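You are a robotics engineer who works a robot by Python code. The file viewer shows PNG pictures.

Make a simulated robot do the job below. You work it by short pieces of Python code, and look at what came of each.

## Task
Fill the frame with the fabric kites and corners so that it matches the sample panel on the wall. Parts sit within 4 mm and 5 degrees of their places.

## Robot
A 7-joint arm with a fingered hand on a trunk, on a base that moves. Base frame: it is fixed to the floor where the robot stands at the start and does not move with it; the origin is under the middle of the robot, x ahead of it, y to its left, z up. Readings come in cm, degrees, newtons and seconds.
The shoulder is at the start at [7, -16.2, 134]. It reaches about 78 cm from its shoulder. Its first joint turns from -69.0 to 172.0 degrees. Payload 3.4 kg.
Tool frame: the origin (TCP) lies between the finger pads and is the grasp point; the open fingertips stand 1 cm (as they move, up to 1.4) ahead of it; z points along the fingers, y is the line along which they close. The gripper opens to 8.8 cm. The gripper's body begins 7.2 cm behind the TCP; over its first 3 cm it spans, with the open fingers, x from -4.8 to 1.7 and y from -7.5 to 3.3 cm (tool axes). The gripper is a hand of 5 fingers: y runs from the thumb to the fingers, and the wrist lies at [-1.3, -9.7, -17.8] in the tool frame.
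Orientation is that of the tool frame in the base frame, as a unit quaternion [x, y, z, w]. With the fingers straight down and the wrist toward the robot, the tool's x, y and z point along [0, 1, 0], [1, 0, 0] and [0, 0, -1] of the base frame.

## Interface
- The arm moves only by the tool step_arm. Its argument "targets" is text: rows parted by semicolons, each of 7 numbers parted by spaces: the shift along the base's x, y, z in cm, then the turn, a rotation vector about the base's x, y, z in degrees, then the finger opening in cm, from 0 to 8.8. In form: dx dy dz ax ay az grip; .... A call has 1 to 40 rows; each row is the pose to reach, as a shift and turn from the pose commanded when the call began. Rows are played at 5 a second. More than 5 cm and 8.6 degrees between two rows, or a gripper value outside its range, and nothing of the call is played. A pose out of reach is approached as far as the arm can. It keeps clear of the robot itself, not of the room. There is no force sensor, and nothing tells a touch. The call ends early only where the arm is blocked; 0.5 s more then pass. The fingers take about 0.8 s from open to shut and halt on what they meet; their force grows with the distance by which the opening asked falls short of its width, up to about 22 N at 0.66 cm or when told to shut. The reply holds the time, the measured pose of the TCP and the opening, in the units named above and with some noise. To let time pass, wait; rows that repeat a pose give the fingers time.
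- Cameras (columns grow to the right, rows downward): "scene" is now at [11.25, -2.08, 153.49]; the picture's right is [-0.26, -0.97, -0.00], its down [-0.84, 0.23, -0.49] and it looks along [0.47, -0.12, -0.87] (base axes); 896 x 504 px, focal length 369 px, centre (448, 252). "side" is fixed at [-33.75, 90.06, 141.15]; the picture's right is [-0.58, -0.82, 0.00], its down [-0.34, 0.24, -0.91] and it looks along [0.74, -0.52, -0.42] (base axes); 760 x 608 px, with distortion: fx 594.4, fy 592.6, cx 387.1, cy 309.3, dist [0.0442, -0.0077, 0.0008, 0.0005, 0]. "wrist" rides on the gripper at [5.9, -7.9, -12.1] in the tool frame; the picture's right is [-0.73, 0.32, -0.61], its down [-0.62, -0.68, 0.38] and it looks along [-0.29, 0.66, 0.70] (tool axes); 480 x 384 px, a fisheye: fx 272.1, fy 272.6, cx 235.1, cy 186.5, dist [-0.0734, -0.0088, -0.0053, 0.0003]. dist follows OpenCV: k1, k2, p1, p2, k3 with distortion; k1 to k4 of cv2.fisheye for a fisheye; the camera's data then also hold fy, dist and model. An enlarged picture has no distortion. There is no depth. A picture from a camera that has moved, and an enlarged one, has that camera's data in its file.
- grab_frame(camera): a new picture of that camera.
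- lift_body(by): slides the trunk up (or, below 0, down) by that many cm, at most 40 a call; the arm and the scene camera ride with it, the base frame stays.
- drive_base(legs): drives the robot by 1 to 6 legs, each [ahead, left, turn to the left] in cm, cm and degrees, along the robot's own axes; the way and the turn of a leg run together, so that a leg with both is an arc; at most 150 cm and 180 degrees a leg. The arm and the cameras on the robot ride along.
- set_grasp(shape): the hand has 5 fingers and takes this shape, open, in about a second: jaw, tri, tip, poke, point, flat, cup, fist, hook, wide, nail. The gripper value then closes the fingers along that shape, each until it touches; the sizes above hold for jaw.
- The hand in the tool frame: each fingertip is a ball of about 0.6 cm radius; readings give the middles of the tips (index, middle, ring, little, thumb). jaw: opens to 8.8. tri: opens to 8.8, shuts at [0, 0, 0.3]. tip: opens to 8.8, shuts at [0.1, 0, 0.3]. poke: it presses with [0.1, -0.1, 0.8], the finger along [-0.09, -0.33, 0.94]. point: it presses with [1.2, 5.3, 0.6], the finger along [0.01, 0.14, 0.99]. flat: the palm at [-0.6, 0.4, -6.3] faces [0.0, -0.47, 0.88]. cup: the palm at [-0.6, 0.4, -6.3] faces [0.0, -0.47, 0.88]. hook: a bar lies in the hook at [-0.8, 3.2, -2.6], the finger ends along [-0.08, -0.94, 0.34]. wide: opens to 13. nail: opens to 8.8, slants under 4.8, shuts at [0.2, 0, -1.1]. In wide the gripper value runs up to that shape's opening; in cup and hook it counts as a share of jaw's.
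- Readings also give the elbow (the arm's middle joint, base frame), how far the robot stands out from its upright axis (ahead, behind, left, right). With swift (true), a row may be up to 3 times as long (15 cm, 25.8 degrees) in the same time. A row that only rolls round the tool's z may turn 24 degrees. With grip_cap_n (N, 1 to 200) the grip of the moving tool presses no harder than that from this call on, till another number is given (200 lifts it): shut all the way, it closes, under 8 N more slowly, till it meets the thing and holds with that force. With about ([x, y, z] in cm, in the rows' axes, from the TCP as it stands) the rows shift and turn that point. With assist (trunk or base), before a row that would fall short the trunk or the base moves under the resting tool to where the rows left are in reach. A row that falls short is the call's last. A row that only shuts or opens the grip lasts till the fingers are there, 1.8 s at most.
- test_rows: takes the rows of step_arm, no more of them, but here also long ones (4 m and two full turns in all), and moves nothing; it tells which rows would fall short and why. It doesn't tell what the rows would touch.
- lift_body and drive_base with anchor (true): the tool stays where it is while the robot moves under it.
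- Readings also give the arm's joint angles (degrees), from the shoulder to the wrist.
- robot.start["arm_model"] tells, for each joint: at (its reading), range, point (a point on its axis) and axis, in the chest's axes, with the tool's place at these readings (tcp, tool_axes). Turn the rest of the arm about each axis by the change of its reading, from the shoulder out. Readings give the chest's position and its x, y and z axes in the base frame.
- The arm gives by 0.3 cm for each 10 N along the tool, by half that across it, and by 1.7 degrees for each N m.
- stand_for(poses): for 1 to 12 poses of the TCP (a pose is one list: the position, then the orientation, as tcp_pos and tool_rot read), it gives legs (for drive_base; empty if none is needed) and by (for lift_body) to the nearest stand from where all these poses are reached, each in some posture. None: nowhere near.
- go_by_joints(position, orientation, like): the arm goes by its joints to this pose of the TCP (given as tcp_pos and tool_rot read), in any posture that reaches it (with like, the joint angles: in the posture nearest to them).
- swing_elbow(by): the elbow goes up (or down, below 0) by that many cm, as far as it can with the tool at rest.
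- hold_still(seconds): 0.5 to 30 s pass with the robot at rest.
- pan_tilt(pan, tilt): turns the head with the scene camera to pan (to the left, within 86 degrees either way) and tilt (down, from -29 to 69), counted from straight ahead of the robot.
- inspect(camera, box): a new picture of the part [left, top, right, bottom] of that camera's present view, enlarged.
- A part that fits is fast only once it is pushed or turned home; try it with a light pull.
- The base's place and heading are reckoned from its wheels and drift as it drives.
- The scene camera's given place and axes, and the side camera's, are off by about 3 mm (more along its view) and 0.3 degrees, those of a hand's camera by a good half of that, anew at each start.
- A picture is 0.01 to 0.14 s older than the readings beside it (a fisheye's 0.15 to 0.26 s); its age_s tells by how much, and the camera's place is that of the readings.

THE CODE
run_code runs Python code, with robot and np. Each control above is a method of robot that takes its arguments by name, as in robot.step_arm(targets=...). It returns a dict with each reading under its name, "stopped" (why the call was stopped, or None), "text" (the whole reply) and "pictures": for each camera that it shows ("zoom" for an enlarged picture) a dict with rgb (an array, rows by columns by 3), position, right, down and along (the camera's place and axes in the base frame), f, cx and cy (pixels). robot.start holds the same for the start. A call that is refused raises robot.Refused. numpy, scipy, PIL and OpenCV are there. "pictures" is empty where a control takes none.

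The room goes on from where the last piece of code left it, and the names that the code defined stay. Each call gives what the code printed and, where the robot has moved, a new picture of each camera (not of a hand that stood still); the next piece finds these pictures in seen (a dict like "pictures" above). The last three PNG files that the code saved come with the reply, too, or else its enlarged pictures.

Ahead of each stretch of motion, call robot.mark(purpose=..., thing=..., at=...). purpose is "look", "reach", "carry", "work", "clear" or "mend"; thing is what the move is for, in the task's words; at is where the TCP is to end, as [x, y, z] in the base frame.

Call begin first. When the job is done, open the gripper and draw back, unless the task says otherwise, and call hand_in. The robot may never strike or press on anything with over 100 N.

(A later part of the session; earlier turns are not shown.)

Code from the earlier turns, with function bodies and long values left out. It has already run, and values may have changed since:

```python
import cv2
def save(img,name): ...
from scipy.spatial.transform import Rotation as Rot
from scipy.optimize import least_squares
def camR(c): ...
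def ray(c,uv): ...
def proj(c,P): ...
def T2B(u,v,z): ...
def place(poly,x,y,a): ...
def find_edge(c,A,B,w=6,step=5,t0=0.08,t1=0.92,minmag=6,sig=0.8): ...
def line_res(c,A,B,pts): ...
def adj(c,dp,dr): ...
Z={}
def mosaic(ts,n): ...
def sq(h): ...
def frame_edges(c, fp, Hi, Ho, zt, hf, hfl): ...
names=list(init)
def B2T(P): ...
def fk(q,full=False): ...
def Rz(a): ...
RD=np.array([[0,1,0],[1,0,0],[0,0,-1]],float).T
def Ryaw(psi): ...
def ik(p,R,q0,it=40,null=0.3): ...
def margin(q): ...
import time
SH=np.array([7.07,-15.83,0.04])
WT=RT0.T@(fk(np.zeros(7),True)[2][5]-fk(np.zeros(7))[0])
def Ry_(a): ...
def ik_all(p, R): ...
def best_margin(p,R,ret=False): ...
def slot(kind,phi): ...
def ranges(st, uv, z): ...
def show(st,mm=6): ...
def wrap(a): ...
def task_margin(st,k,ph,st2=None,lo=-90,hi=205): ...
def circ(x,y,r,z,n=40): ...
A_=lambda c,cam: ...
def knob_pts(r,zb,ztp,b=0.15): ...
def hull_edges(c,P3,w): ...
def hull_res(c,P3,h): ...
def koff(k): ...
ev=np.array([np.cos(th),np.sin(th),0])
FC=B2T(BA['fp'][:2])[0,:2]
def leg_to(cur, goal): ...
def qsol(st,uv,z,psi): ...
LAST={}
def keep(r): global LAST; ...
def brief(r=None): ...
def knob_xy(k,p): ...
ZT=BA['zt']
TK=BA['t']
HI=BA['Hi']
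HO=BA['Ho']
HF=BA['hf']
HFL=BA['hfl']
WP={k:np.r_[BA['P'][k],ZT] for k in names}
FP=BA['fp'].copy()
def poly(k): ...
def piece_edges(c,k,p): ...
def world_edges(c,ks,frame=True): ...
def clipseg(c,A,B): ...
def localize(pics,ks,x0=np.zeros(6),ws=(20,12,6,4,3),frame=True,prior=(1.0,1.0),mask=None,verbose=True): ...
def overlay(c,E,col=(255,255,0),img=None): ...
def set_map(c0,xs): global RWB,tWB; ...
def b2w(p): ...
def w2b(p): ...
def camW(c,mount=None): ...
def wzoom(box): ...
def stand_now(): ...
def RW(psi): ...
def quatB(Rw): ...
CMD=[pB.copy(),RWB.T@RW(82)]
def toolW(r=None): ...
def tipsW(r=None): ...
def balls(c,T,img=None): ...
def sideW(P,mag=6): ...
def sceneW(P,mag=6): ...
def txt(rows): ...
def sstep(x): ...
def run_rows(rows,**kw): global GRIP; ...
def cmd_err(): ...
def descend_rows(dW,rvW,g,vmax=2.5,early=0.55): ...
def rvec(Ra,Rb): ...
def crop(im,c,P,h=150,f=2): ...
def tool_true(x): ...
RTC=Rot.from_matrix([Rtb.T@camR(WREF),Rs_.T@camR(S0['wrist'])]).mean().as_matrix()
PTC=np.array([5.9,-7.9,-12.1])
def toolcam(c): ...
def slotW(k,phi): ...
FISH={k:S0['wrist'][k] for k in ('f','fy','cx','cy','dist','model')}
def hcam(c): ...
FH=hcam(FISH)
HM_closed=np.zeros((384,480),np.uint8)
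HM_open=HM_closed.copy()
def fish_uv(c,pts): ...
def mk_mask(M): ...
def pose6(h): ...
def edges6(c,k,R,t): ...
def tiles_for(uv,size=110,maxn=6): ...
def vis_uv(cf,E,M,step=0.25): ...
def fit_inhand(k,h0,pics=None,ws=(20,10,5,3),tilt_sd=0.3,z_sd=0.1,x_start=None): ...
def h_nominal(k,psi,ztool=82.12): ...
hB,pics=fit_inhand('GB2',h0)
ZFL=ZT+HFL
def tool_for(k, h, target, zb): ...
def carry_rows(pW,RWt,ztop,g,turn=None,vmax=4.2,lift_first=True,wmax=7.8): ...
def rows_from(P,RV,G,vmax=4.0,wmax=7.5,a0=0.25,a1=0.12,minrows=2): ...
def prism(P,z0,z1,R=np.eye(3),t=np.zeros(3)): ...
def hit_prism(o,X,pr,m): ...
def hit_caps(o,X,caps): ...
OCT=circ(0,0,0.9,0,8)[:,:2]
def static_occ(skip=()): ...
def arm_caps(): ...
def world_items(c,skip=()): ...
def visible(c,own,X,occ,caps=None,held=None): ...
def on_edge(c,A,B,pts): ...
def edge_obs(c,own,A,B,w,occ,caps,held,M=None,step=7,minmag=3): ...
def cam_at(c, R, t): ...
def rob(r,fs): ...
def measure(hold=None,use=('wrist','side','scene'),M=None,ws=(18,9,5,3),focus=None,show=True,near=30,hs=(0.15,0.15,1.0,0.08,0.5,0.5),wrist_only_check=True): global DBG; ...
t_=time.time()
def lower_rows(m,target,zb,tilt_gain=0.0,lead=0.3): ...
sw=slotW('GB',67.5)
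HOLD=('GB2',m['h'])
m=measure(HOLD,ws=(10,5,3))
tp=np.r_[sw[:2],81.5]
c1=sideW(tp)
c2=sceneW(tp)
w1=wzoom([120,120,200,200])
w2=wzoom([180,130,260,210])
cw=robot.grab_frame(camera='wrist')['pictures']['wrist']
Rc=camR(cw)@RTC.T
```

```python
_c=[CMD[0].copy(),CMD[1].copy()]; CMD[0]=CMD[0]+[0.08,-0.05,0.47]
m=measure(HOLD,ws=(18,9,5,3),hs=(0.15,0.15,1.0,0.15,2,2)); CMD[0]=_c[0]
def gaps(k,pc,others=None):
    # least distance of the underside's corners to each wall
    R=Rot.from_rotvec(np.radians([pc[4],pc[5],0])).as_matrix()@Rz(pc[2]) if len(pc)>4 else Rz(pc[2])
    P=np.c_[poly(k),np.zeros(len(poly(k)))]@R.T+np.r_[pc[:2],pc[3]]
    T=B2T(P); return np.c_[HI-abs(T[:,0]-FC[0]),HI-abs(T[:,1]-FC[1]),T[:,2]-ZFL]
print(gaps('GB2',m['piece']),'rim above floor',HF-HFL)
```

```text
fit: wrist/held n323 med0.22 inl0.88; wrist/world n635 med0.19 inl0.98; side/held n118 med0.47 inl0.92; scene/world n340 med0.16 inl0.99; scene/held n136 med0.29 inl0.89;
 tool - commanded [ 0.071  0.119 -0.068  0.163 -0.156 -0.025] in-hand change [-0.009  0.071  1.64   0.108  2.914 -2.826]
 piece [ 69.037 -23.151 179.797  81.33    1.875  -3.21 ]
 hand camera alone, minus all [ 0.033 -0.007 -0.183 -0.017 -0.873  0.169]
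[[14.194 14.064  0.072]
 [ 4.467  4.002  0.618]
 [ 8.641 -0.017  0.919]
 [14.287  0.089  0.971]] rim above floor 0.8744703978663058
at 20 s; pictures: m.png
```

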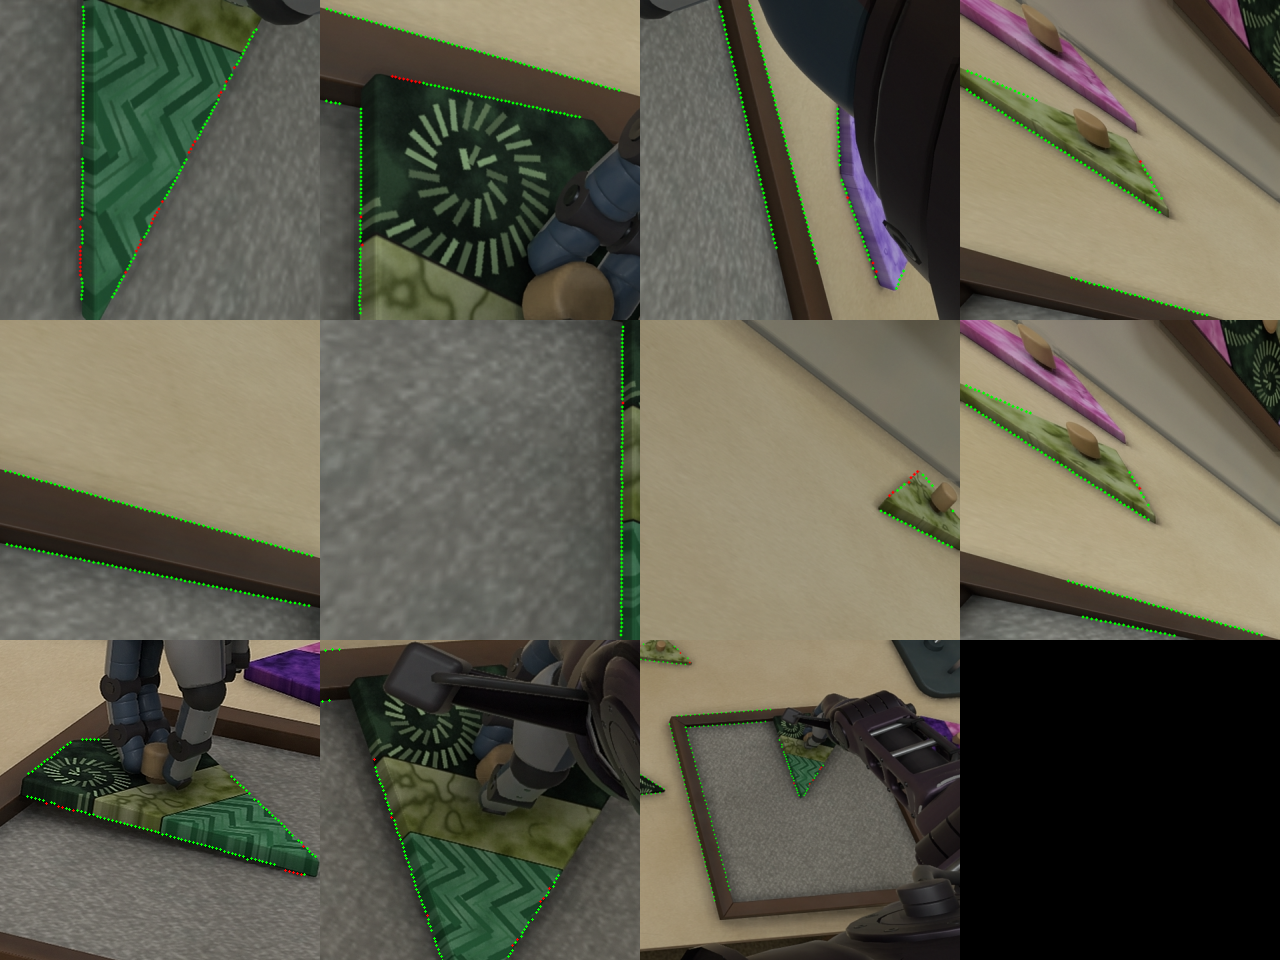

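```python
def knob3(k,pc,hz=1.8):
    R=Rot.from_rotvec(np.radians([pc[4],pc[5],0])).as_matrix()@Rz(pc[2]); return R@np.r_[koff(k),hz]+np.r_[pc[:2],pc[3]]
Kn=knob3('GB2',m['piece'])-np.array([0.06,0.04,0.51])
Kt=np.r_[knob_xy('GB2',sw),ZFL+1.8-0.08]-0.25*ev
d=RWB.T@(Kt-Kn); dy=wrap(sw[2]-m['piece'][2])+0.4; print(d,dy)
robot.mark(purpose='mend',thing='green kite with the black end',at=[float(x) for x in CMD[0]+d])
rows=np.array([[0,0,0.4,0,0,0,0],[0,0,0.65,0,0,0,0],[d[0]*.5,d[1]*.5,0.7,0,0,dy*.5,0],[d[0],d[1],0.65,0,0,dy,0],[d[0],d[1],0.45,0,0,dy,0],[d[0],d[1],0.2+d[2]*.5,0,0,dy,0],[*d,0,0,dy,0]])
run_rows(rows); brief(); print(cmd_err())
h=m['h'].copy(); h[4:6]*=0.3
m=measure(('GB2',h),hs=(0.15,0.15,1.0,0.15,2,2)); print('slot',sw); print(gaps('GB2',m['piece']))
```

```text
[-0.145 -0.116 -0.183] -0.6278744899549679
t 21.6 | tcp_pos [69.3, -22.98, 82.74] | tool_rot [0.774, 0.633, -0.001, 0.001] | grip_width 0.74 | fingertips [[0.83, 1.06, 0.38], [-0.9, 0.89, 0.34], [-2.13, -0.39, -5.46], [-3.05, -0.5, -5.89], [-0.02, -0.96, 0.18]] | joint angles [15.4, 51.3, -29.5, 46.6, 36.0, -27.4, 45.8] | elbow [37.71, -23.4, 115.18] | robot x, y, heading [3.99, 2.01, 32.5] | chest position [4.03, 1.36, 134.03] | stands out [45.5, 26.1, 26.1, 60.9] | 
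(array([ 0.072, -0.12 ,  0.045]), array([0.031, 0.157, 0.127]))
 fit: wrist/held n289 med0.26 inl0.77; wrist/world n596 med0.13 inl0.99; side/held n117 med0.15 inl0.85; scene/world n352 med0.13 inl0.99; scene/held n138 med0.28 inl0.86;
 tool - commanded [0.19  0.096 0.065 0.125 0.159 0.124] in-hand change [ 0.053 -0.045  0.68  -0.036 -0.819  0.509]
 piece [  68.961  -23.292 -179.953   80.775   -0.197   -0.186]
 hand camera alone, minus all [ 0.002  0.059  0.322  0.118  0.66  -0.78 ]
slot [ 68.961 -23.267 178.769]
[[14.05  14.216  0.01 ]
 [ 4.37   4.095  0.071]
 [ 8.562  0.085  0.059]
 [14.362  0.214  0.034]]
at 22 s; pictures: scene, wrist, side, m.png
```

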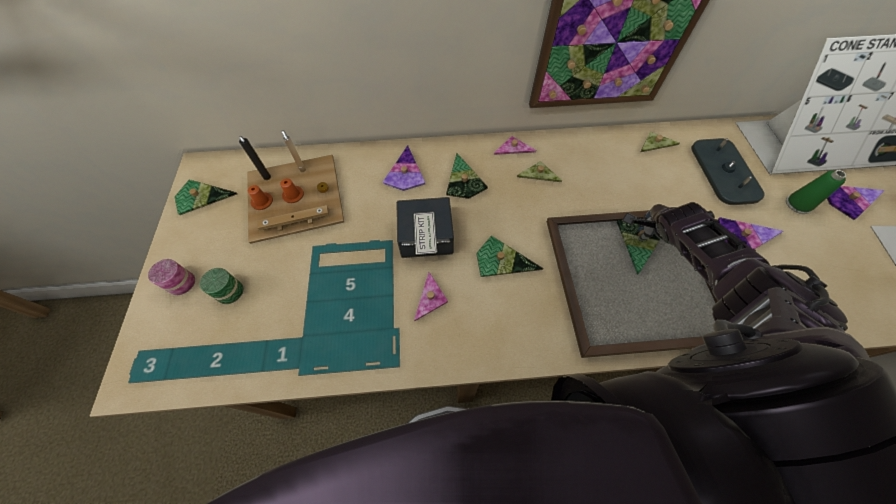

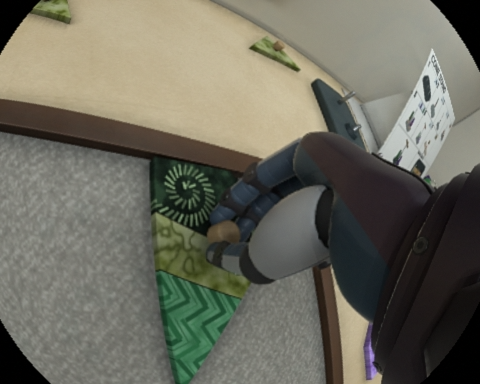

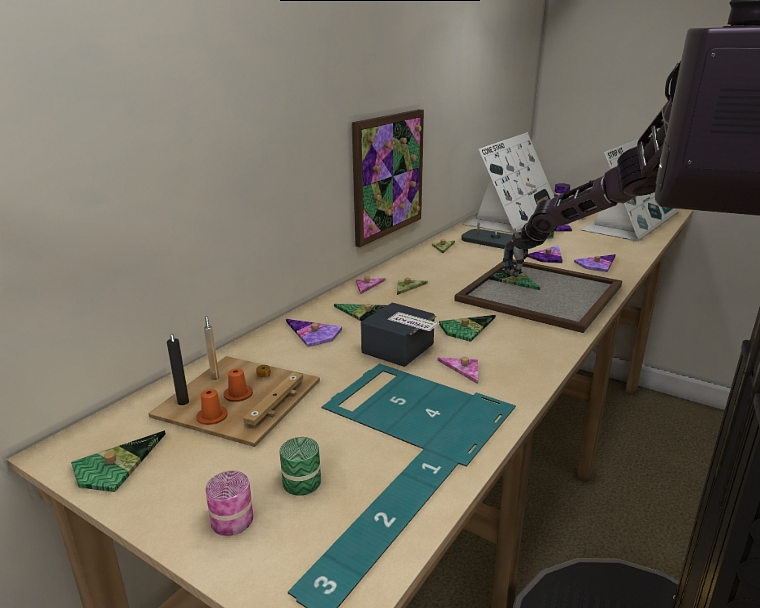

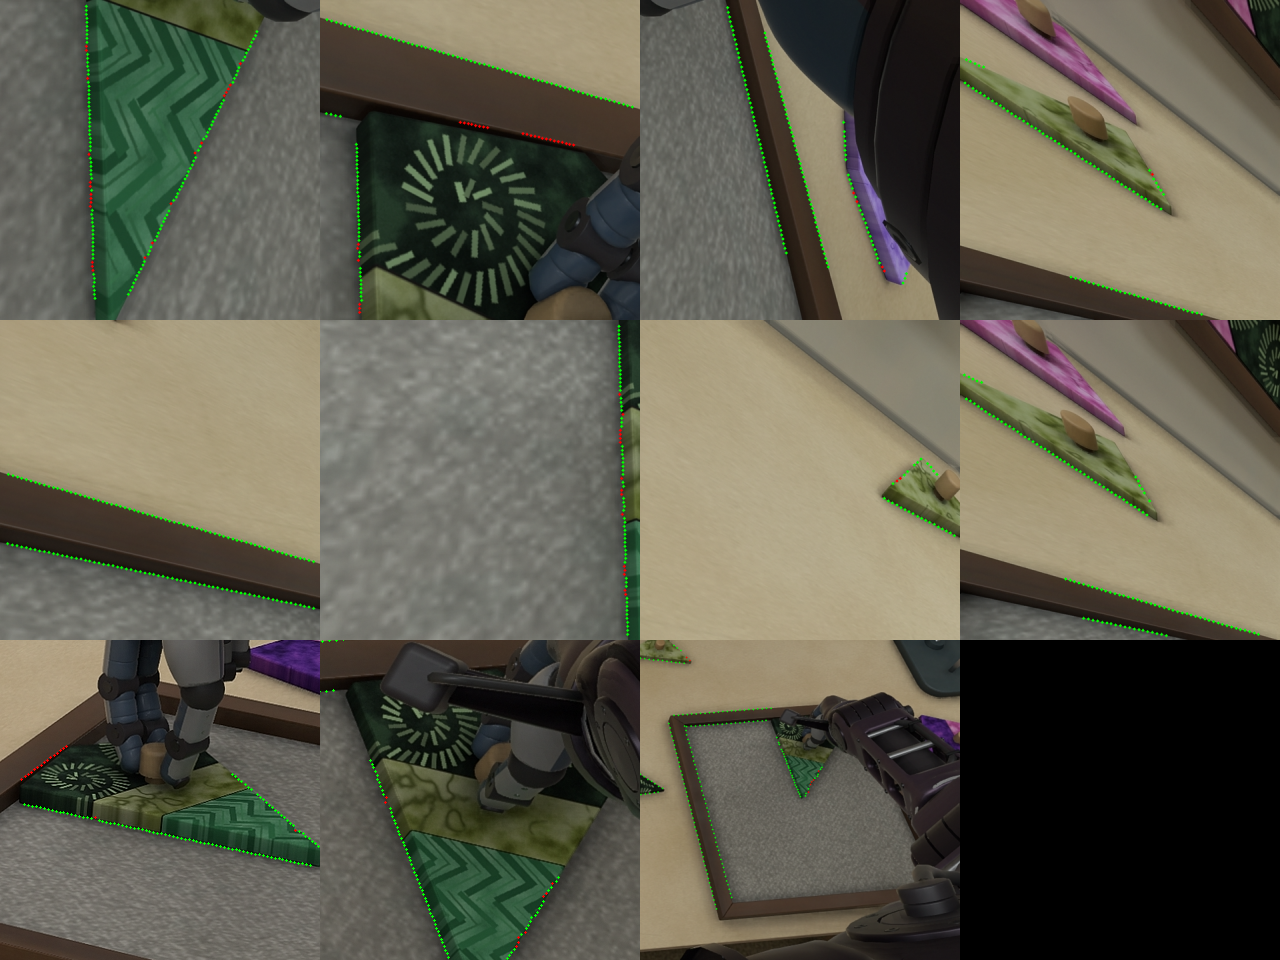

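```python
robot.mark(purpose='carry',thing='green kite with the black end',at=[float(x) for x in CMD[0]])
def nudge(m,target,lift=0.15,dz=0.0,gain=1.0):
    pc=m['piece']; dy=wrap(target[2]-pc[2]); c0=np.r_[pc[:2],0]
    d=RWB.T@(np.r_[target[:2],0]+Rz(dy)@(m['p']*[1,1,0]-c0)-m['p']*[1,1,0])*gain; print(' nudge',d,dy,dz)
    return np.array([[d[0]*.3,d[1]*.3,lift,0,0,dy*.3,0],[d[0],d[1],lift,0,0,dy,0],[d[0],d[1],(lift+dz)/2,0,0,dy,0],[d[0],d[1],dz,0,0,dy,0]])
run_rows(nudge(m,sw,0.15,0.03)); brief()
m=measure(('GB2',m['h']),hs=(0.15,0.15,1.0,0.15,1,1)); print('slot',sw); print(gaps('GB2',m['piece']))
```

```text
nudge [-0.001  0.021  0.   ] -1.2773578980602451 0.03
t 22.8 | tcp_pos [69.28, -22.96, 82.77] | tool_rot [0.782, 0.624, 0.0, 0.004] | grip_width 0.66 | fingertips [[0.83, 1.06, 0.38], [-0.77, 0.93, 0.31], [-2.13, -0.39, -5.46], [-3.05, -0.5, -5.89], [-0.02, -0.96, 0.18]] | joint angles [14.8, 51.1, -28.4, 47.8, 32.7, -28.8, 49.1] | elbow [37.36, -23.54, 115.03] | robot x, y, heading [3.99, 2.01, 32.5] | chest position [4.11, 1.56, 134.19] | stands out [45.5, 26.1, 26.1, 60.8] | 
 fit: wrist/held n283 med0.36 inl0.72; wrist/world n567 med0.14 inl0.98; side/held n118 med0.15 inl0.86; scene/world n342 med0.13 inl0.99; scene/held n133 med0.27 inl0.86;
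 tool - commanded [ 0.15   0.112  0.054 -0.185 -0.038  0.149] in-hand change [ 0.017 -0.019  1.156 -0.024  0.289  0.285]
 piece [ 68.94  -23.285 179.95   80.77   -0.166  -0.166]
 hand camera alone, minus all [ 0.029  0.103 -0.071  0.168  0.171  0.061]
slot [ 68.961 -23.267 178.769]
[[14.079 14.228  0.008]
 [ 4.382  4.122  0.061]
 [ 8.568  0.106  0.052]
 [14.36   0.225  0.03 ]]
at 23 s; pictures: scene, wrist, side, m.png
```

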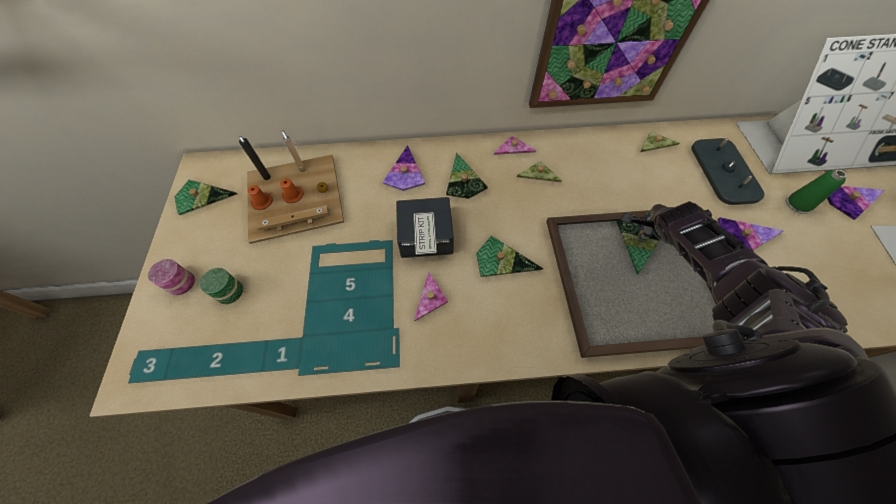

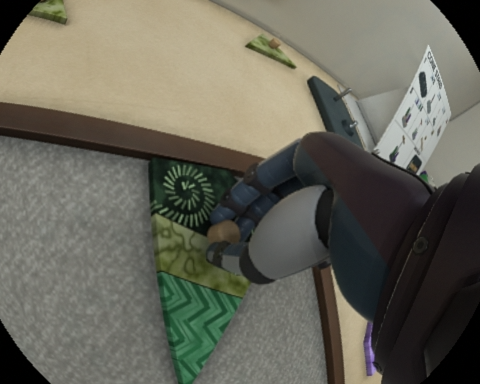

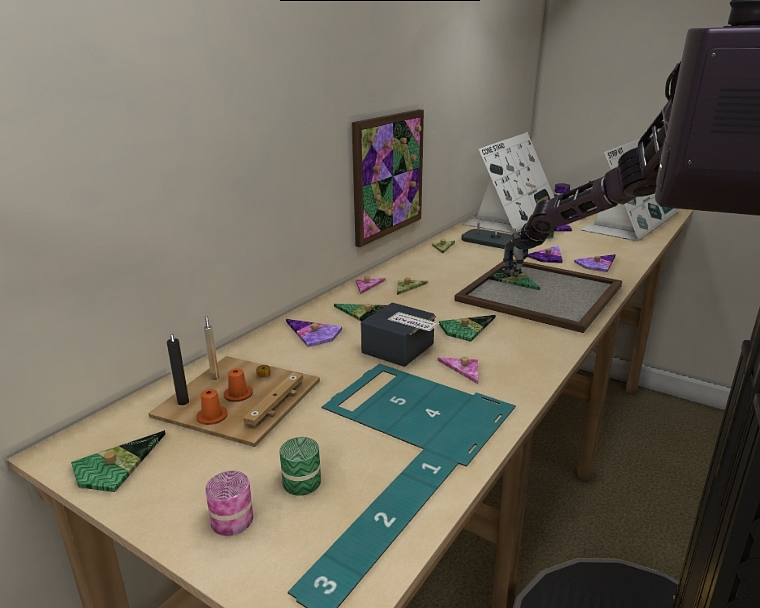

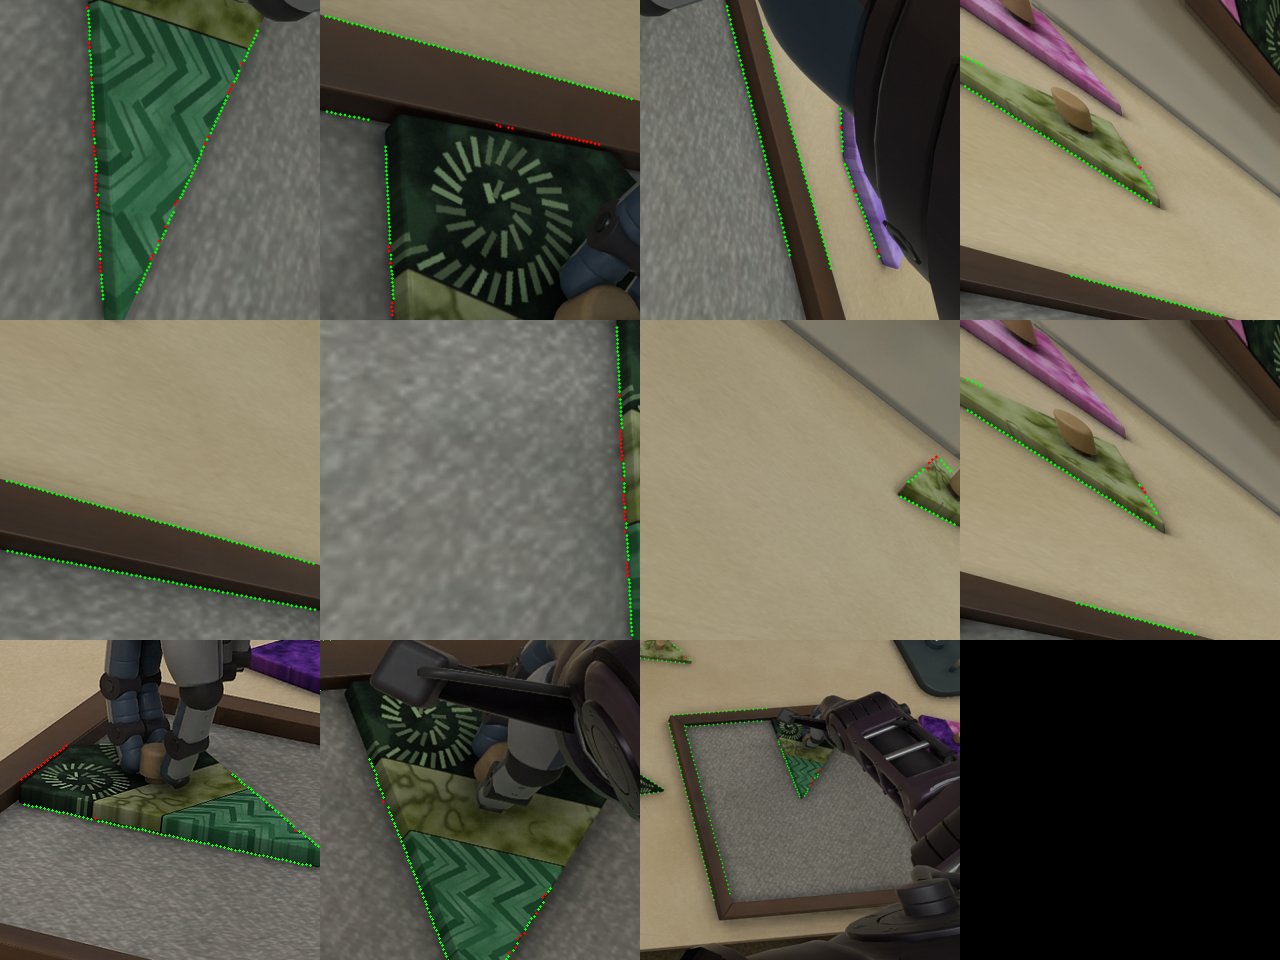

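```python
run_rows(np.array([[0,0,0.2,0,0,0,0],[0,0,0.38,0,0,0,0]])); brief()
m=measure(('GB2',m['h']),hs=(0.15,0.15,2.0,0.15,1,1)); print('slot',sw); print(gaps('GB2',m['piece']))
```

```text
t 24.2 | tcp_pos [69.1, -22.93, 83.23] | tool_rot [0.781, 0.625, -0.002, 0.004] | grip_width 0.71 | fingertips [[0.83, 1.06, 0.38], [-0.77, 0.79, 0.31], [-2.13, -0.39, -5.46], [-3.05, -0.5, -5.89], [0.11, -1.16, 0.21]] | joint angles [14.0, 51.8, -28.1, 49.4, 32.5, -29.6, 49.9] | elbow [37.04, -23.89, 115.01] | robot x, y, heading [3.99, 2.01, 32.5] | chest position [4.15, 1.56, 134.19] | stands out [45.5, 26.1, 26.1, 60.8] | 
 fit: wrist/held n219 med1.23 inl0.40; wrist/world n610 med0.15 inl0.91; side/held n103 med0.34 inl0.82; scene/world n344 med0.18 inl0.99; scene/held n76 med1.27 inl0.39;
 tool - commanded [ 0.207 -0.056 -0.218 -0.046  0.025  0.272] in-hand change [ 0.143  0.042 -1.747 -0.002  0.109  0.46 ]
 piece [ 69.143 -23.441 178.327  80.875   0.186   0.319]
 hand camera alone, minus all [-0.099  0.109  0.156  0.046 -0.467 -1.042]
slot [ 68.961 -23.267 178.769]
[[14.106 13.995  0.194]
 [ 4.127  4.169  0.104]
 [ 8.197  0.035  0.108]
 [13.998 -0.01   0.137]]
at 24 s; pictures: scene, wrist, side, m.png
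```

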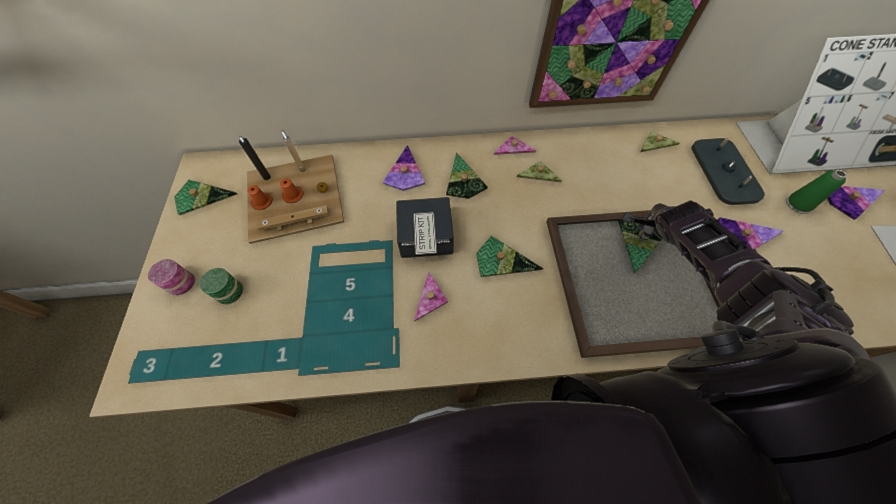

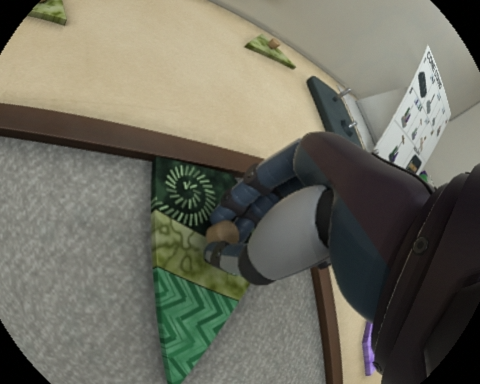

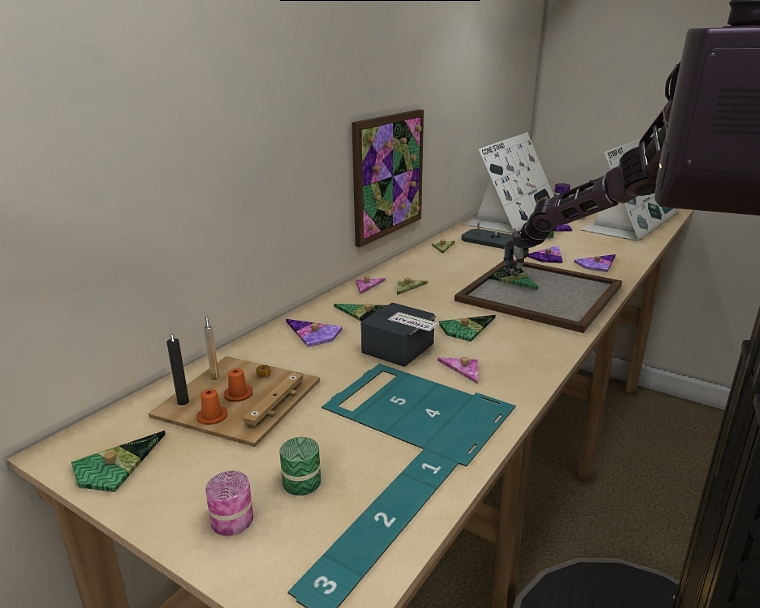

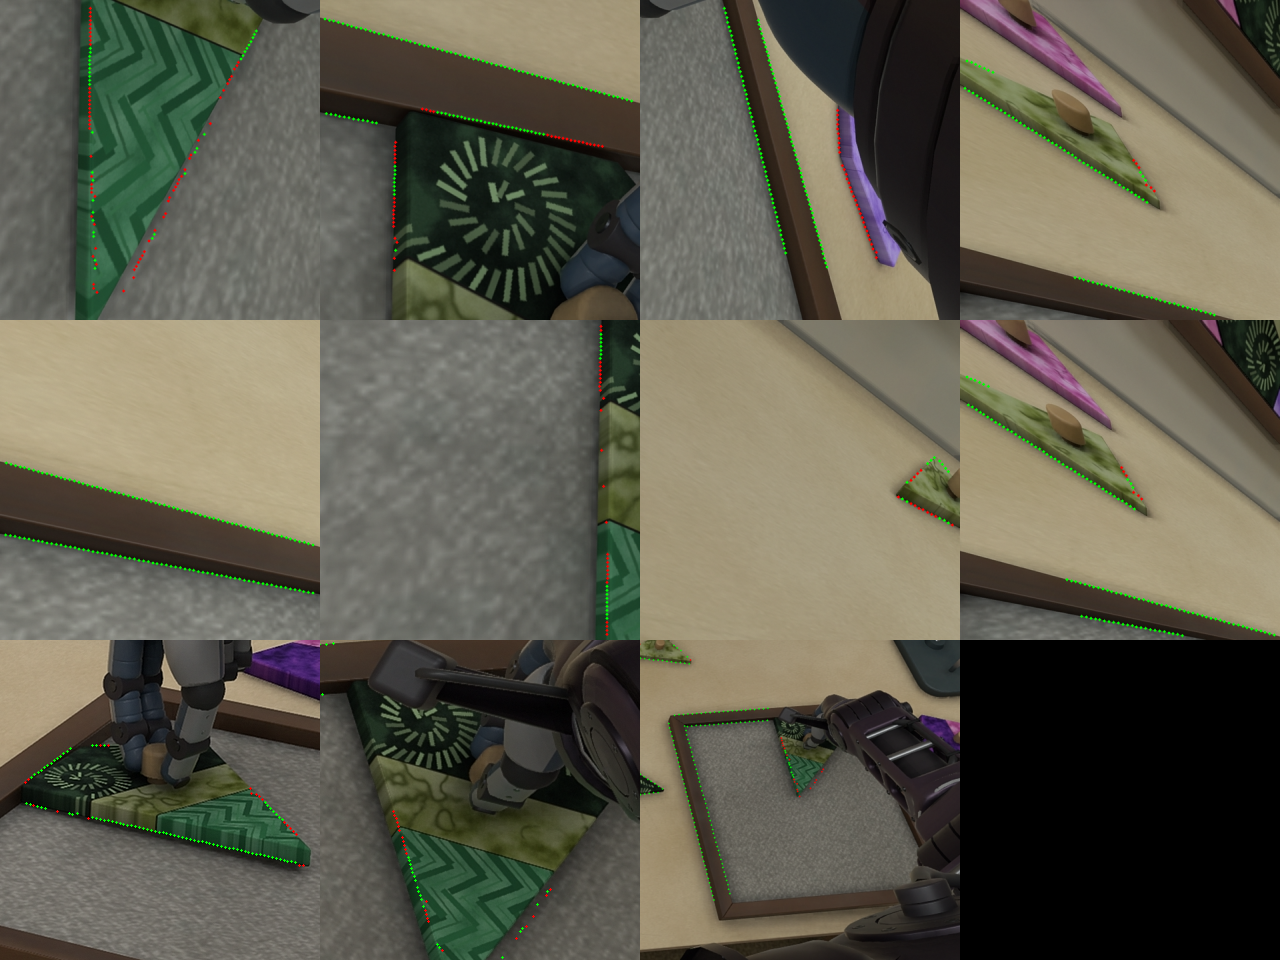

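```python
from scipy.ndimage import gaussian_filter
def grad_img(c,sig):
    im=c['rgb'].astype(np.float32); gx=np.stack([gaussian_filter(im[...,k],sig,order=(0,1)) for k in range(3)],-1); gy=np.stack([gaussian_filter(im[...,k],sig,order=(1,0)) for k in range(3)],-1)
    return gx,gy
def coarse_inhand(k,h0,span=(0.24,0.24,5.0)):
    h=np.array(h0,float); pics=[hcam(wzoom(b)) for b in tiles_for(vis_uv(FH,edges6(FH,k,*pose6(h)),HM_closed),150,3)]
    mk=mk_mask(HM_closed); span=np.array(span)
    for sig,n in ((2.5,(9,9,21)),(1.2,(7,7,9))):
        G=[grad_img(c,sig) for c in pics]; R,t=pose6(h); S=[]
        for c in pics:
            X=[];Nn=[]
            for A,B in edges6(c,k,R,t):
                P=np.linspace(A,B,int(np.linalg.norm(B-A)/0.2))[2:-2]; uv=proj(c,P); d=uv[-1]-uv[0]; d/=np.linalg.norm(d)
                ok=(uv.min(1)>15)&(uv.max(1)<465)&mk(c,uv); X.append((P[ok]-t)@R); Nn.append(np.tile([-d[1],d[0]],(ok.sum(),1)))
            S.append((np.vstack(X),np.vstack(Nn)))
        best=(-1,None)
        for da in np.linspace(-span[2],span[2],n[2]):
            for dx in np.linspace(-span[0],span[0],n[0]):
                for dy in np.linspace(-span[1],span[1],n[1]):
                    g=h+[dx,dy,da,0,0,0]; R,t=pose6(g); sc_=0
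                    for c,(gx,gy),(X,Nn) in zip(pics,G,S):
                        if not len(X): continue
                        i=np.round(proj(c,X@R.T+t)).astype(int).clip(0,479)
                        sc_+=np.sqrt(np.linalg.norm(gx[i[:,1],i[:,0]]*Nn[:,:1]+gy[i[:,1],i[:,0]]*Nn[:,1:],axis=1)).sum()
                    if sc_>best[0]: best=(sc_,g)
        h=best[1]; span=span/np.array(n)*2.5
    return h
t_=time.time(); h=coarse_inhand('GB2',hB); print(h,time.time()-t_)
m=measure(('GB2',h),hs=(0.1,0.1,1.0,0.1,1,1),ws=(14,7,4,3)); print('slot',sw,m['h']); print(gaps('GB2',m['piece']))
```

```text
[  -0.303    0.019 -170.532   -2.049    0.16     0.176] 3.101020336151123
 fit: wrist/held n283 med0.14 inl0.88; wrist/world n622 med0.16 inl0.98; side/held n115 med0.32 inl0.81; scene/world n347 med0.17 inl0.99; scene/held n126 med0.40 inl0.79;
 tool - commanded [ 0.089  0.071 -0.133 -0.181  0.033  0.141] in-hand change [ 0.05   0.092 -0.425  0.149 -0.823  0.979]
 piece [ 68.833 -23.189 175.49   81.071  -0.752   1.177]
 hand camera alone, minus all [-0.021 -0.021  0.704 -0.027  0.371 -1.846]
slot [ 68.961 -23.267 178.769] [  -0.253    0.111 -170.957   -1.9     -0.663    1.155]
[[13.853 14.     0.518]
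 [ 4.421  4.681  0.346]
 [ 8.282  0.353  0.224]
 [14.074  0.021  0.188]]
at 24 s; pictures: m.png
```

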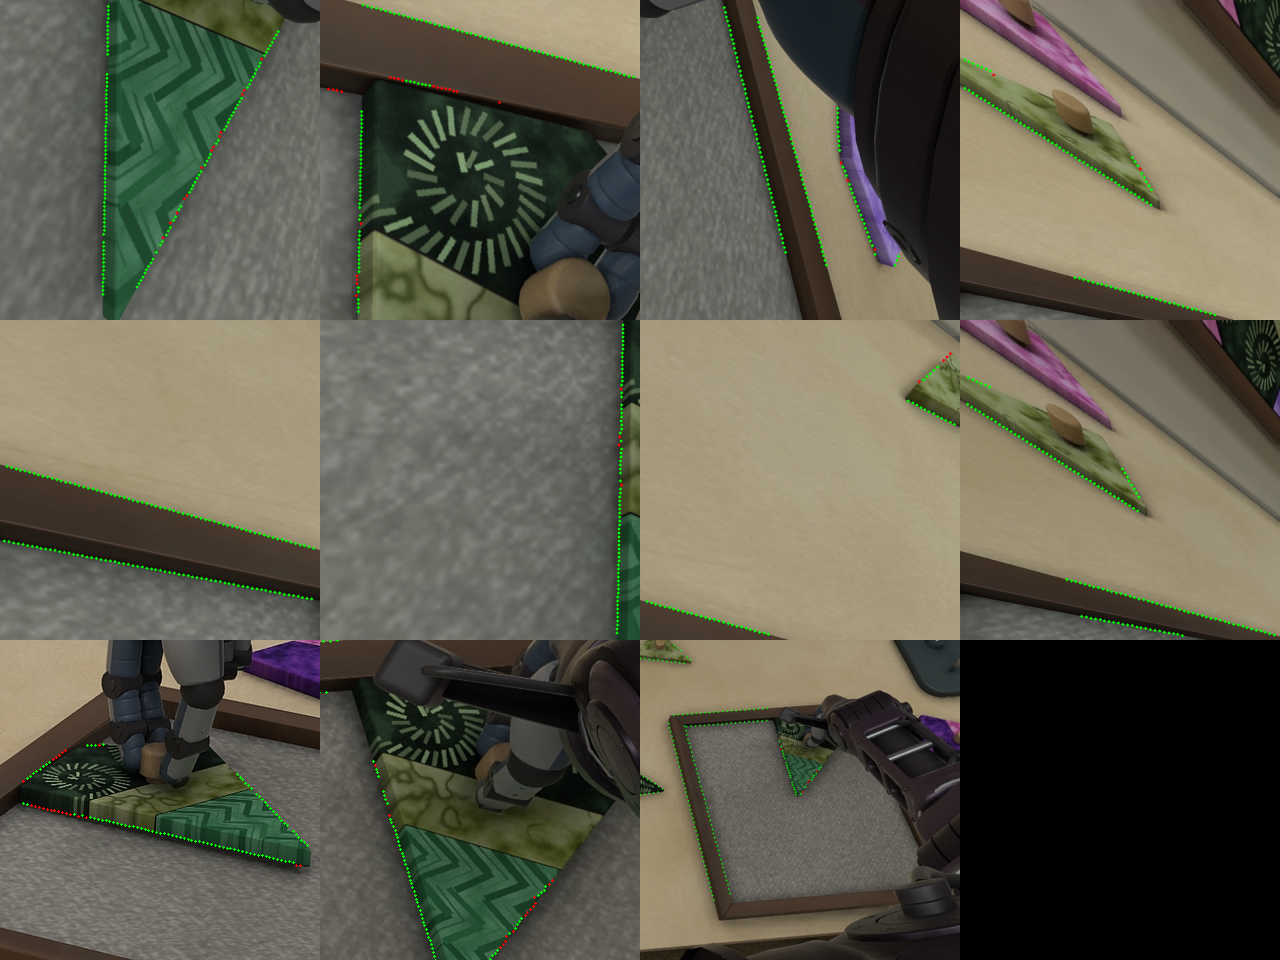

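```python
RES=0.025; GX=np.arange(-6.2,9.8,RES); GY=np.arange(-6.2,6.2,RES); MX,MY=np.meshgrid(GX,GY); GP=np.c_[MX.ravel(),MY.ravel(),np.full(MX.size,TK+0.01)]
_ds=4; GPs=GP.reshape(*MX.shape,3)[::_ds,::_ds]
def rect_piece(c,k,Rp,tp,occ=None,caps=None,held=None,M=None,own=None):
    uv=proj(c,GP@Rp.T+tp).astype(np.float32).reshape(*MX.shape,2)
    src=c['rgb']; pxcm=np.linalg.norm(np.array(c['position'])-tp)/c['f']
    im=cv2.remap(src,uv[...,0],uv[...,1],cv2.INTER_CUBIC if pxcm>RES else cv2.INTER_LINEAR)
    X=GPs.reshape(-1,3); N,D=prism(poly(k),0,TK); ok=(X[:,:2]@N[:-2,:2].T<D[:-2]-0.12).all(1)
    Xw=X@Rp.T+tp; u=uv[::_ds,::_ds].reshape(-1,2); h,w=src.shape[:2]; ok&=(u[:,0]>2)&(u[:,0]<w-3)&(u[:,1]>2)&(u[:,1]<h-3)&((Xw-c['position'])@np.array(c['along'])>1)
    i=np.where(ok)[0]
    if len(i):
        o=np.array(c['position']); v=~hit_prism(o,Xw[i],prism(OCT+koff(k),TK-0.1,2.5,Rp,tp),0.1)
        if occ is not None: v&=visible(c,own or k,Xw[i]+[0,0,0.05],occ,caps,held)
        if M is not None: v&=mk_mask(M)(c,u[i])
        ok[i]=v
    ok=cv2.resize(ok.reshape(GPs.shape[:2]).astype(np.uint8),MX.shape[::-1],interpolation=cv2.INTER_NEAREST)
    return im,ok
def hp(im,ok):
    f=np.log(im.astype(np.float32)+25); w=ok.astype(np.float32)[...,None]
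    lo=cv2.GaussianBlur(f*w,(0,0),9)/(cv2.GaussianBlur(w[...,0],(0,0),9)[...,None]+1e-4)
    return cv2.GaussianBlur((f-lo)*w,(0,0),1.2)
REF={}
def make_ref(k,c,**kw):
    p=WP[k]; im,ok=rect_piece(c,k,Rz(p[2]),np.r_[p[:2],p[3]],**kw); REF[k]=(hp(im,ok),ok,im)
def tex_obs(c,k,Rp,tp,sr=10,ps=30,stride=22,**kw):
    im,ok=rect_piece(c,k,Rp,tp,**kw); ref,rok,_=REF[k]
    both=cv2.erode(ok&rok,np.ones((ps+3,ps+3),np.uint8))
    if not both.any(): return np.zeros((0,3)),np.zeros((0,2))
    cur=hp(im,ok); X=[];Y=[]; h=ps//2; done=np.zeros_like(both)
    ys,xs=np.nonzero(both[::4,::4])
    for y,x in zip(ys*4,xs*4):
        if done[y,x] or y<h+sr or x<h+sr or y>=cur.shape[0]-h-sr or x>=cur.shape[1]-h-sr: continue
        done[max(y-stride+1,0):y+stride,max(x-stride+1,0):x+stride]=1
        s=cv2.matchTemplate(cur[y-h-sr:y+h+sr,x-h-sr:x+h+sr],ref[y-h:y+h,x-h:x+h],cv2.TM_CCOEFF_NORMED)
        j,i=np.unravel_index(s.argmax(),s.shape)
        if s[j,i]<0.6 or min(i,j)==0 or max(i,j)==2*sr: continue
        g=np.array([s[j,i+1]-s[j,i-1],s[j+1,i]-s[j-1,i]])/2; xy=(s[j+1,i+1]+s[j-1,i-1]-s[j+1,i-1]-s[j-1,i+1])/4
        H=-np.array([[s[j,i+1]+s[j,i-1]-2*s[j,i],xy],[xy,s[j+1,i]+s[j-1,i]-2*s[j,i]]]); ev_=np.linalg.eigvalsh(H)
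        if ev_[0]<0.008 or ev_[0]<0.12*ev_[1]: continue
        d=np.linalg.solve(H,g)+[i-sr,j-sr]; P=np.array([GX[x]-RES/2,GY[y]-RES/2,TK+0.01]); X.append(P); Y.append(P+[d[0]*RES,d[1]*RES,0])
    if not X: return np.zeros((0,3)),np.zeros((0,2))
    return np.array(X),proj(c,np.array(Y)@Rp.T+tp)
for k in names: make_ref(k,A_(Z[k,'scene' if k!='GA2' else 'side'],'scene' if k!='GA2' else 'side'),occ=static_occ())
save(mosaic([cv2.resize(REF[k][2]//np.where(REF[k][1]>0,1,3)[...,None].astype(np.uint8),None,fx=.55,fy=.55,interpolation=cv2.INTER_AREA) for k in names],4),'refs.png')
def pp(Rp,tp): a=np.degrees(np.arctan2(Rp[1,0],Rp[0,0])); return np.r_[tp[:2],a,tp[2],np.degrees(Rot.from_matrix(Rp@Rz(-a)).as_rotvec())[:2]]
def measure(hold=None,use=('wrist','side','scene'),M=None,ws=(18,8,4,3),show=True,near=28,hs=(0.15,0.15,1.5,0.1,1,1),dz=0.0,ts=(0.3,0.3,0.2,0.15,0.15,0.4)):
    M=(HM_closed if hold else HM_open) if M is None else M
    t0=b2w(CMD[0])+[0,0,dz]; R0=RWB@CMD[1]@RD.T
    k,h0=hold if hold else (None,np.zeros(6)); skip=(k,) if hold else ()
    occ=static_occ(skip); caps=arm_caps()
    def un(x):
        R=Rot.from_rotvec(np.radians(x[3:6])).as_matrix()@R0; t=t0+x[:3]; Rp,tp=pose6(h0+x[6:12]); return R,t,R@Rp,t+R@tp
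    x=np.zeros(18); R,t,Rp,tp=un(x); cf=cam_at(FISH,R,t)
    held=prism(poly(k),0,TK,Rp,tp) if hold else None
    UV=[]
    for own,A,B in world_items(cf,skip):
        if own[0]!='F': A=np.r_[A[:2],WP[own][3]+TK+.05]; B=np.r_[B[:2],A[2]]
        X=np.linspace(A,B,int(np.linalg.norm(A-B)/0.3)); X=X[visible(cf,own,X,occ,None,held)&(np.linalg.norm(X-t,axis=1)<near)]
        if len(X):
            uv=proj(cf,X); i=np.round(uv).astype(int); ok=(i[:,0]>=0)&(i[:,0]<480)&(i[:,1]>=0)&(i[:,1]<384); ok&=M[i[:,1].clip(0,383),i[:,0].clip(0,479)]==0; UV.append(uv[ok])
    if hold: UV+=[vis_uv(FH,edges6(FH,k,*pose6(h0)),M,0.1)]
    pics=[('wrist',wzoom(b)) for b in tiles_for(np.vstack(UV),120,7)]
    if hold and 'side' in use: pics.append(('side',sideW(tp)))
    if hold and 'scene' in use: pics+=[('scene',sceneW(tp)),('scene',sceneW(np.r_[FP[:2],81],2.3))]
    def cams(x):
        R,t,_,_=un(x); return [cam_at(c,R,t) if n=='wrist' else (adj(c,x[12:15],x[15:18]) if n=='scene' else c) for n,c in pics]
    sdv=np.r_[ts,hs,0.15,0.15,0.1,0.08,0.08,0.2]
    def resid(x,obs):
        cs=cams(x); _,_,Rp,tp=un(x); out=[]
        for j,own,A,B,pts,wt in obs:
            if own=='held': A=A@Rp.T+tp; B=None if B is None else Rp@B+tp
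            out.append((proj(cs[j],A)-pts).ravel() if B is None else line_res(cs[j],A,B,pts))
        return out
    def solve(x,obs,fs):
        W=np.concatenate([np.full(len(o[4])*(2 if o[3] is None else 1),o[5]) for o in obs])
        return least_squares(lambda y:np.r_[W*rob(np.concatenate(resid(y,obs)),fs),y/sdv*1.0],x,max_nfev=15)
    for it,w in enumerate(ws):
        R,t,Rp,tp=un(x); obs=[]; held=prism(poly(k),0,TK,Rp,tp) if hold else None; sr=int(np.clip(w*0.8,4,14))
        for j,((n,_),c) in enumerate(zip(pics,cams(x))):
            wj=w if n=='wrist' else max(2.5,w*0.4); kw=dict(caps=None,M=M) if n=='wrist' else dict(caps=caps,M=None)
            if n!='side':
                for own,A,B in world_items(c,skip):
                    s=clipseg(c,A,B)
                    if s is None or (n=='wrist' and min(np.linalg.norm(np.linspace(A,B,8)-t,axis=1))>near*1.3): continue
                    if own in PLACED and A[2]>ZFL+0.4: continue
                    pts=edge_obs(c,own,A,B,wj,occ,held=held,**kw)
                    if len(pts)>2: obs.append((j,own,*s,pts,0.7))
            if n=='wrist' and it!=len(ws)-2:
                for q,p in WP.items():
                    if q in skip or np.linalg.norm(p[:2]-t[:2])>20: continue
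                    Rq,tq=Rz(p[2]),np.r_[p[:2],p[3]]; Pw=np.c_[poly(q),np.zeros(len(poly(q)))]@Rq.T+tq
                    if ((Pw-c['position'])@np.array(c['along'])).min()<2: continue
                    uv=proj(c,Pw)
                    if (uv.max(0)<0).any() or (uv.min(0)>480).any(): continue
                    X,U=tex_obs(c,q,Rq,tq,sr=sr,occ=occ,held=held,**kw)
                    if len(X): obs.append((j,q,X@Rq.T+tq,None,U,0.7))
            if hold and c['f']>(0 if n=='wrist' else 1500):
                X,U=tex_obs(c,k,Rp,tp,sr=sr,occ=occ,own='held',**kw)
                if len(X): obs.append((j,'held',X,None,U,1.5))
                for A,B in edges6(c,k,Rp,tp):
                    if A[2]>tp[2]+TK/2 and tp[2]<ZFL+0.5 and n!='wrist': continue
                    pts=edge_obs(c,'held',A,B,wj,occ,held=None,step=6 if n=='wrist' else 4,**kw)
                    if len(pts)>2: obs.append((j,'held',Rp.T@(A-tp),Rp.T@(B-tp),pts,0.5 if n=='wrist' else 1.0))
        x=solve(x,obs,max(0.6,w/4)).x
    R,t,Rp,tp=un(x); rs=resid(x,obs); stat={}
    for o,e in zip(obs,rs): stat.setdefault((pics[o[0]][0][:2],'held' if o[1]=='held' else 'world','tex' if o[3] is None else 'edge'),[]).append(e)
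    print(' fit:',' '.join('%s/%s/%s n%d %.2f %.0f%%;'%(*a,len(np.concatenate(b)),np.median(abs(np.concatenate(b))),100*(abs(np.concatenate(b))<1).mean()) for a,b in stat.items()))
    print(' tool - commanded',x[:6]+[0,0,dz,0,0,0],'in hand',h0+x[6:12] if hold else '')
    out=dict(p=t,R=R@RD,x=x)
    if hold:
        out.update(h=h0+x[6:12],piece=pp(Rp,tp)); print(' piece',out['piece'])
        if len(use)>1:
            xw=solve(x,[o for o in obs if pics[o[0]][0]=='wrist'],0.75).x; print(' hand camera alone, minus all',pp(*un(xw)[2:])-out['piece'])
    if show:
        ims=[]
        for j,c in enumerate(cams(x)):
            im=c['rgb'].copy()
            for o,e in zip(obs,rs):
                if o[0]==j:
                    if o[3] is None: e=np.abs(e.reshape(-1,2)).max(1)
                    for q,ee in zip(o[4],e): cv2.circle(im,(int(round(q[0])),int(round(q[1]))),2 if pics[j][0]=='wrist' else 1,((0,255,0) if o[3] is not None else (0,255,255)) if abs(ee)<1 else (255,0,0),-1)
            ims.append(cv2.resize(im,(260,260),interpolation=cv2.INTER_AREA) if pics[j][0]=='wrist' else (cv2.resize(crop(im,c,tp,170,1),(260,260),interpolation=cv2.INTER_AREA) if c['f']>1500 else cv2.resize(im[:,196:700],(260,260),interpolation=cv2.INTER_AREA)))
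        save(mosaic(ims,5),'m.png')
    return out
PLACED=[]
t_=time.time(); m=measure(('GB2',h)); print('slot',sw,time.time()-t_); print(gaps('GB2',m['piece']))
```

```text
fit: wr/held/tex n108 0.25 85%; wr/held/edge n280 0.42 78%; wr/world/edge n616 0.30 97%; si/held/tex n92 0.16 100%; si/held/edge n63 0.47 86%; sc/world/edge n345 0.19 98%; sc/held/tex n46 0.13 100%; sc/held/edge n60 0.35 97%;
 tool - commanded [ 0.104  0.058 -0.123 -0.137  0.168  0.145] in hand [  -0.289    0.064 -171.141   -1.98    -0.554    1.556]
 piece [ 68.798 -23.238 175.309  81.001  -0.508   1.677]
 hand camera alone, minus all [ 0.035 -0.024  0.178 -0.07  -0.463 -0.703]
slot [ 68.961 -23.267 178.769] 20.012413501739502
[[13.859 14.036  0.533]
 [ 4.386  4.753  0.225]
 [ 8.233  0.412  0.102]
 [14.024  0.062  0.105]]
at 24 s; pictures: refs.png, m.png
```

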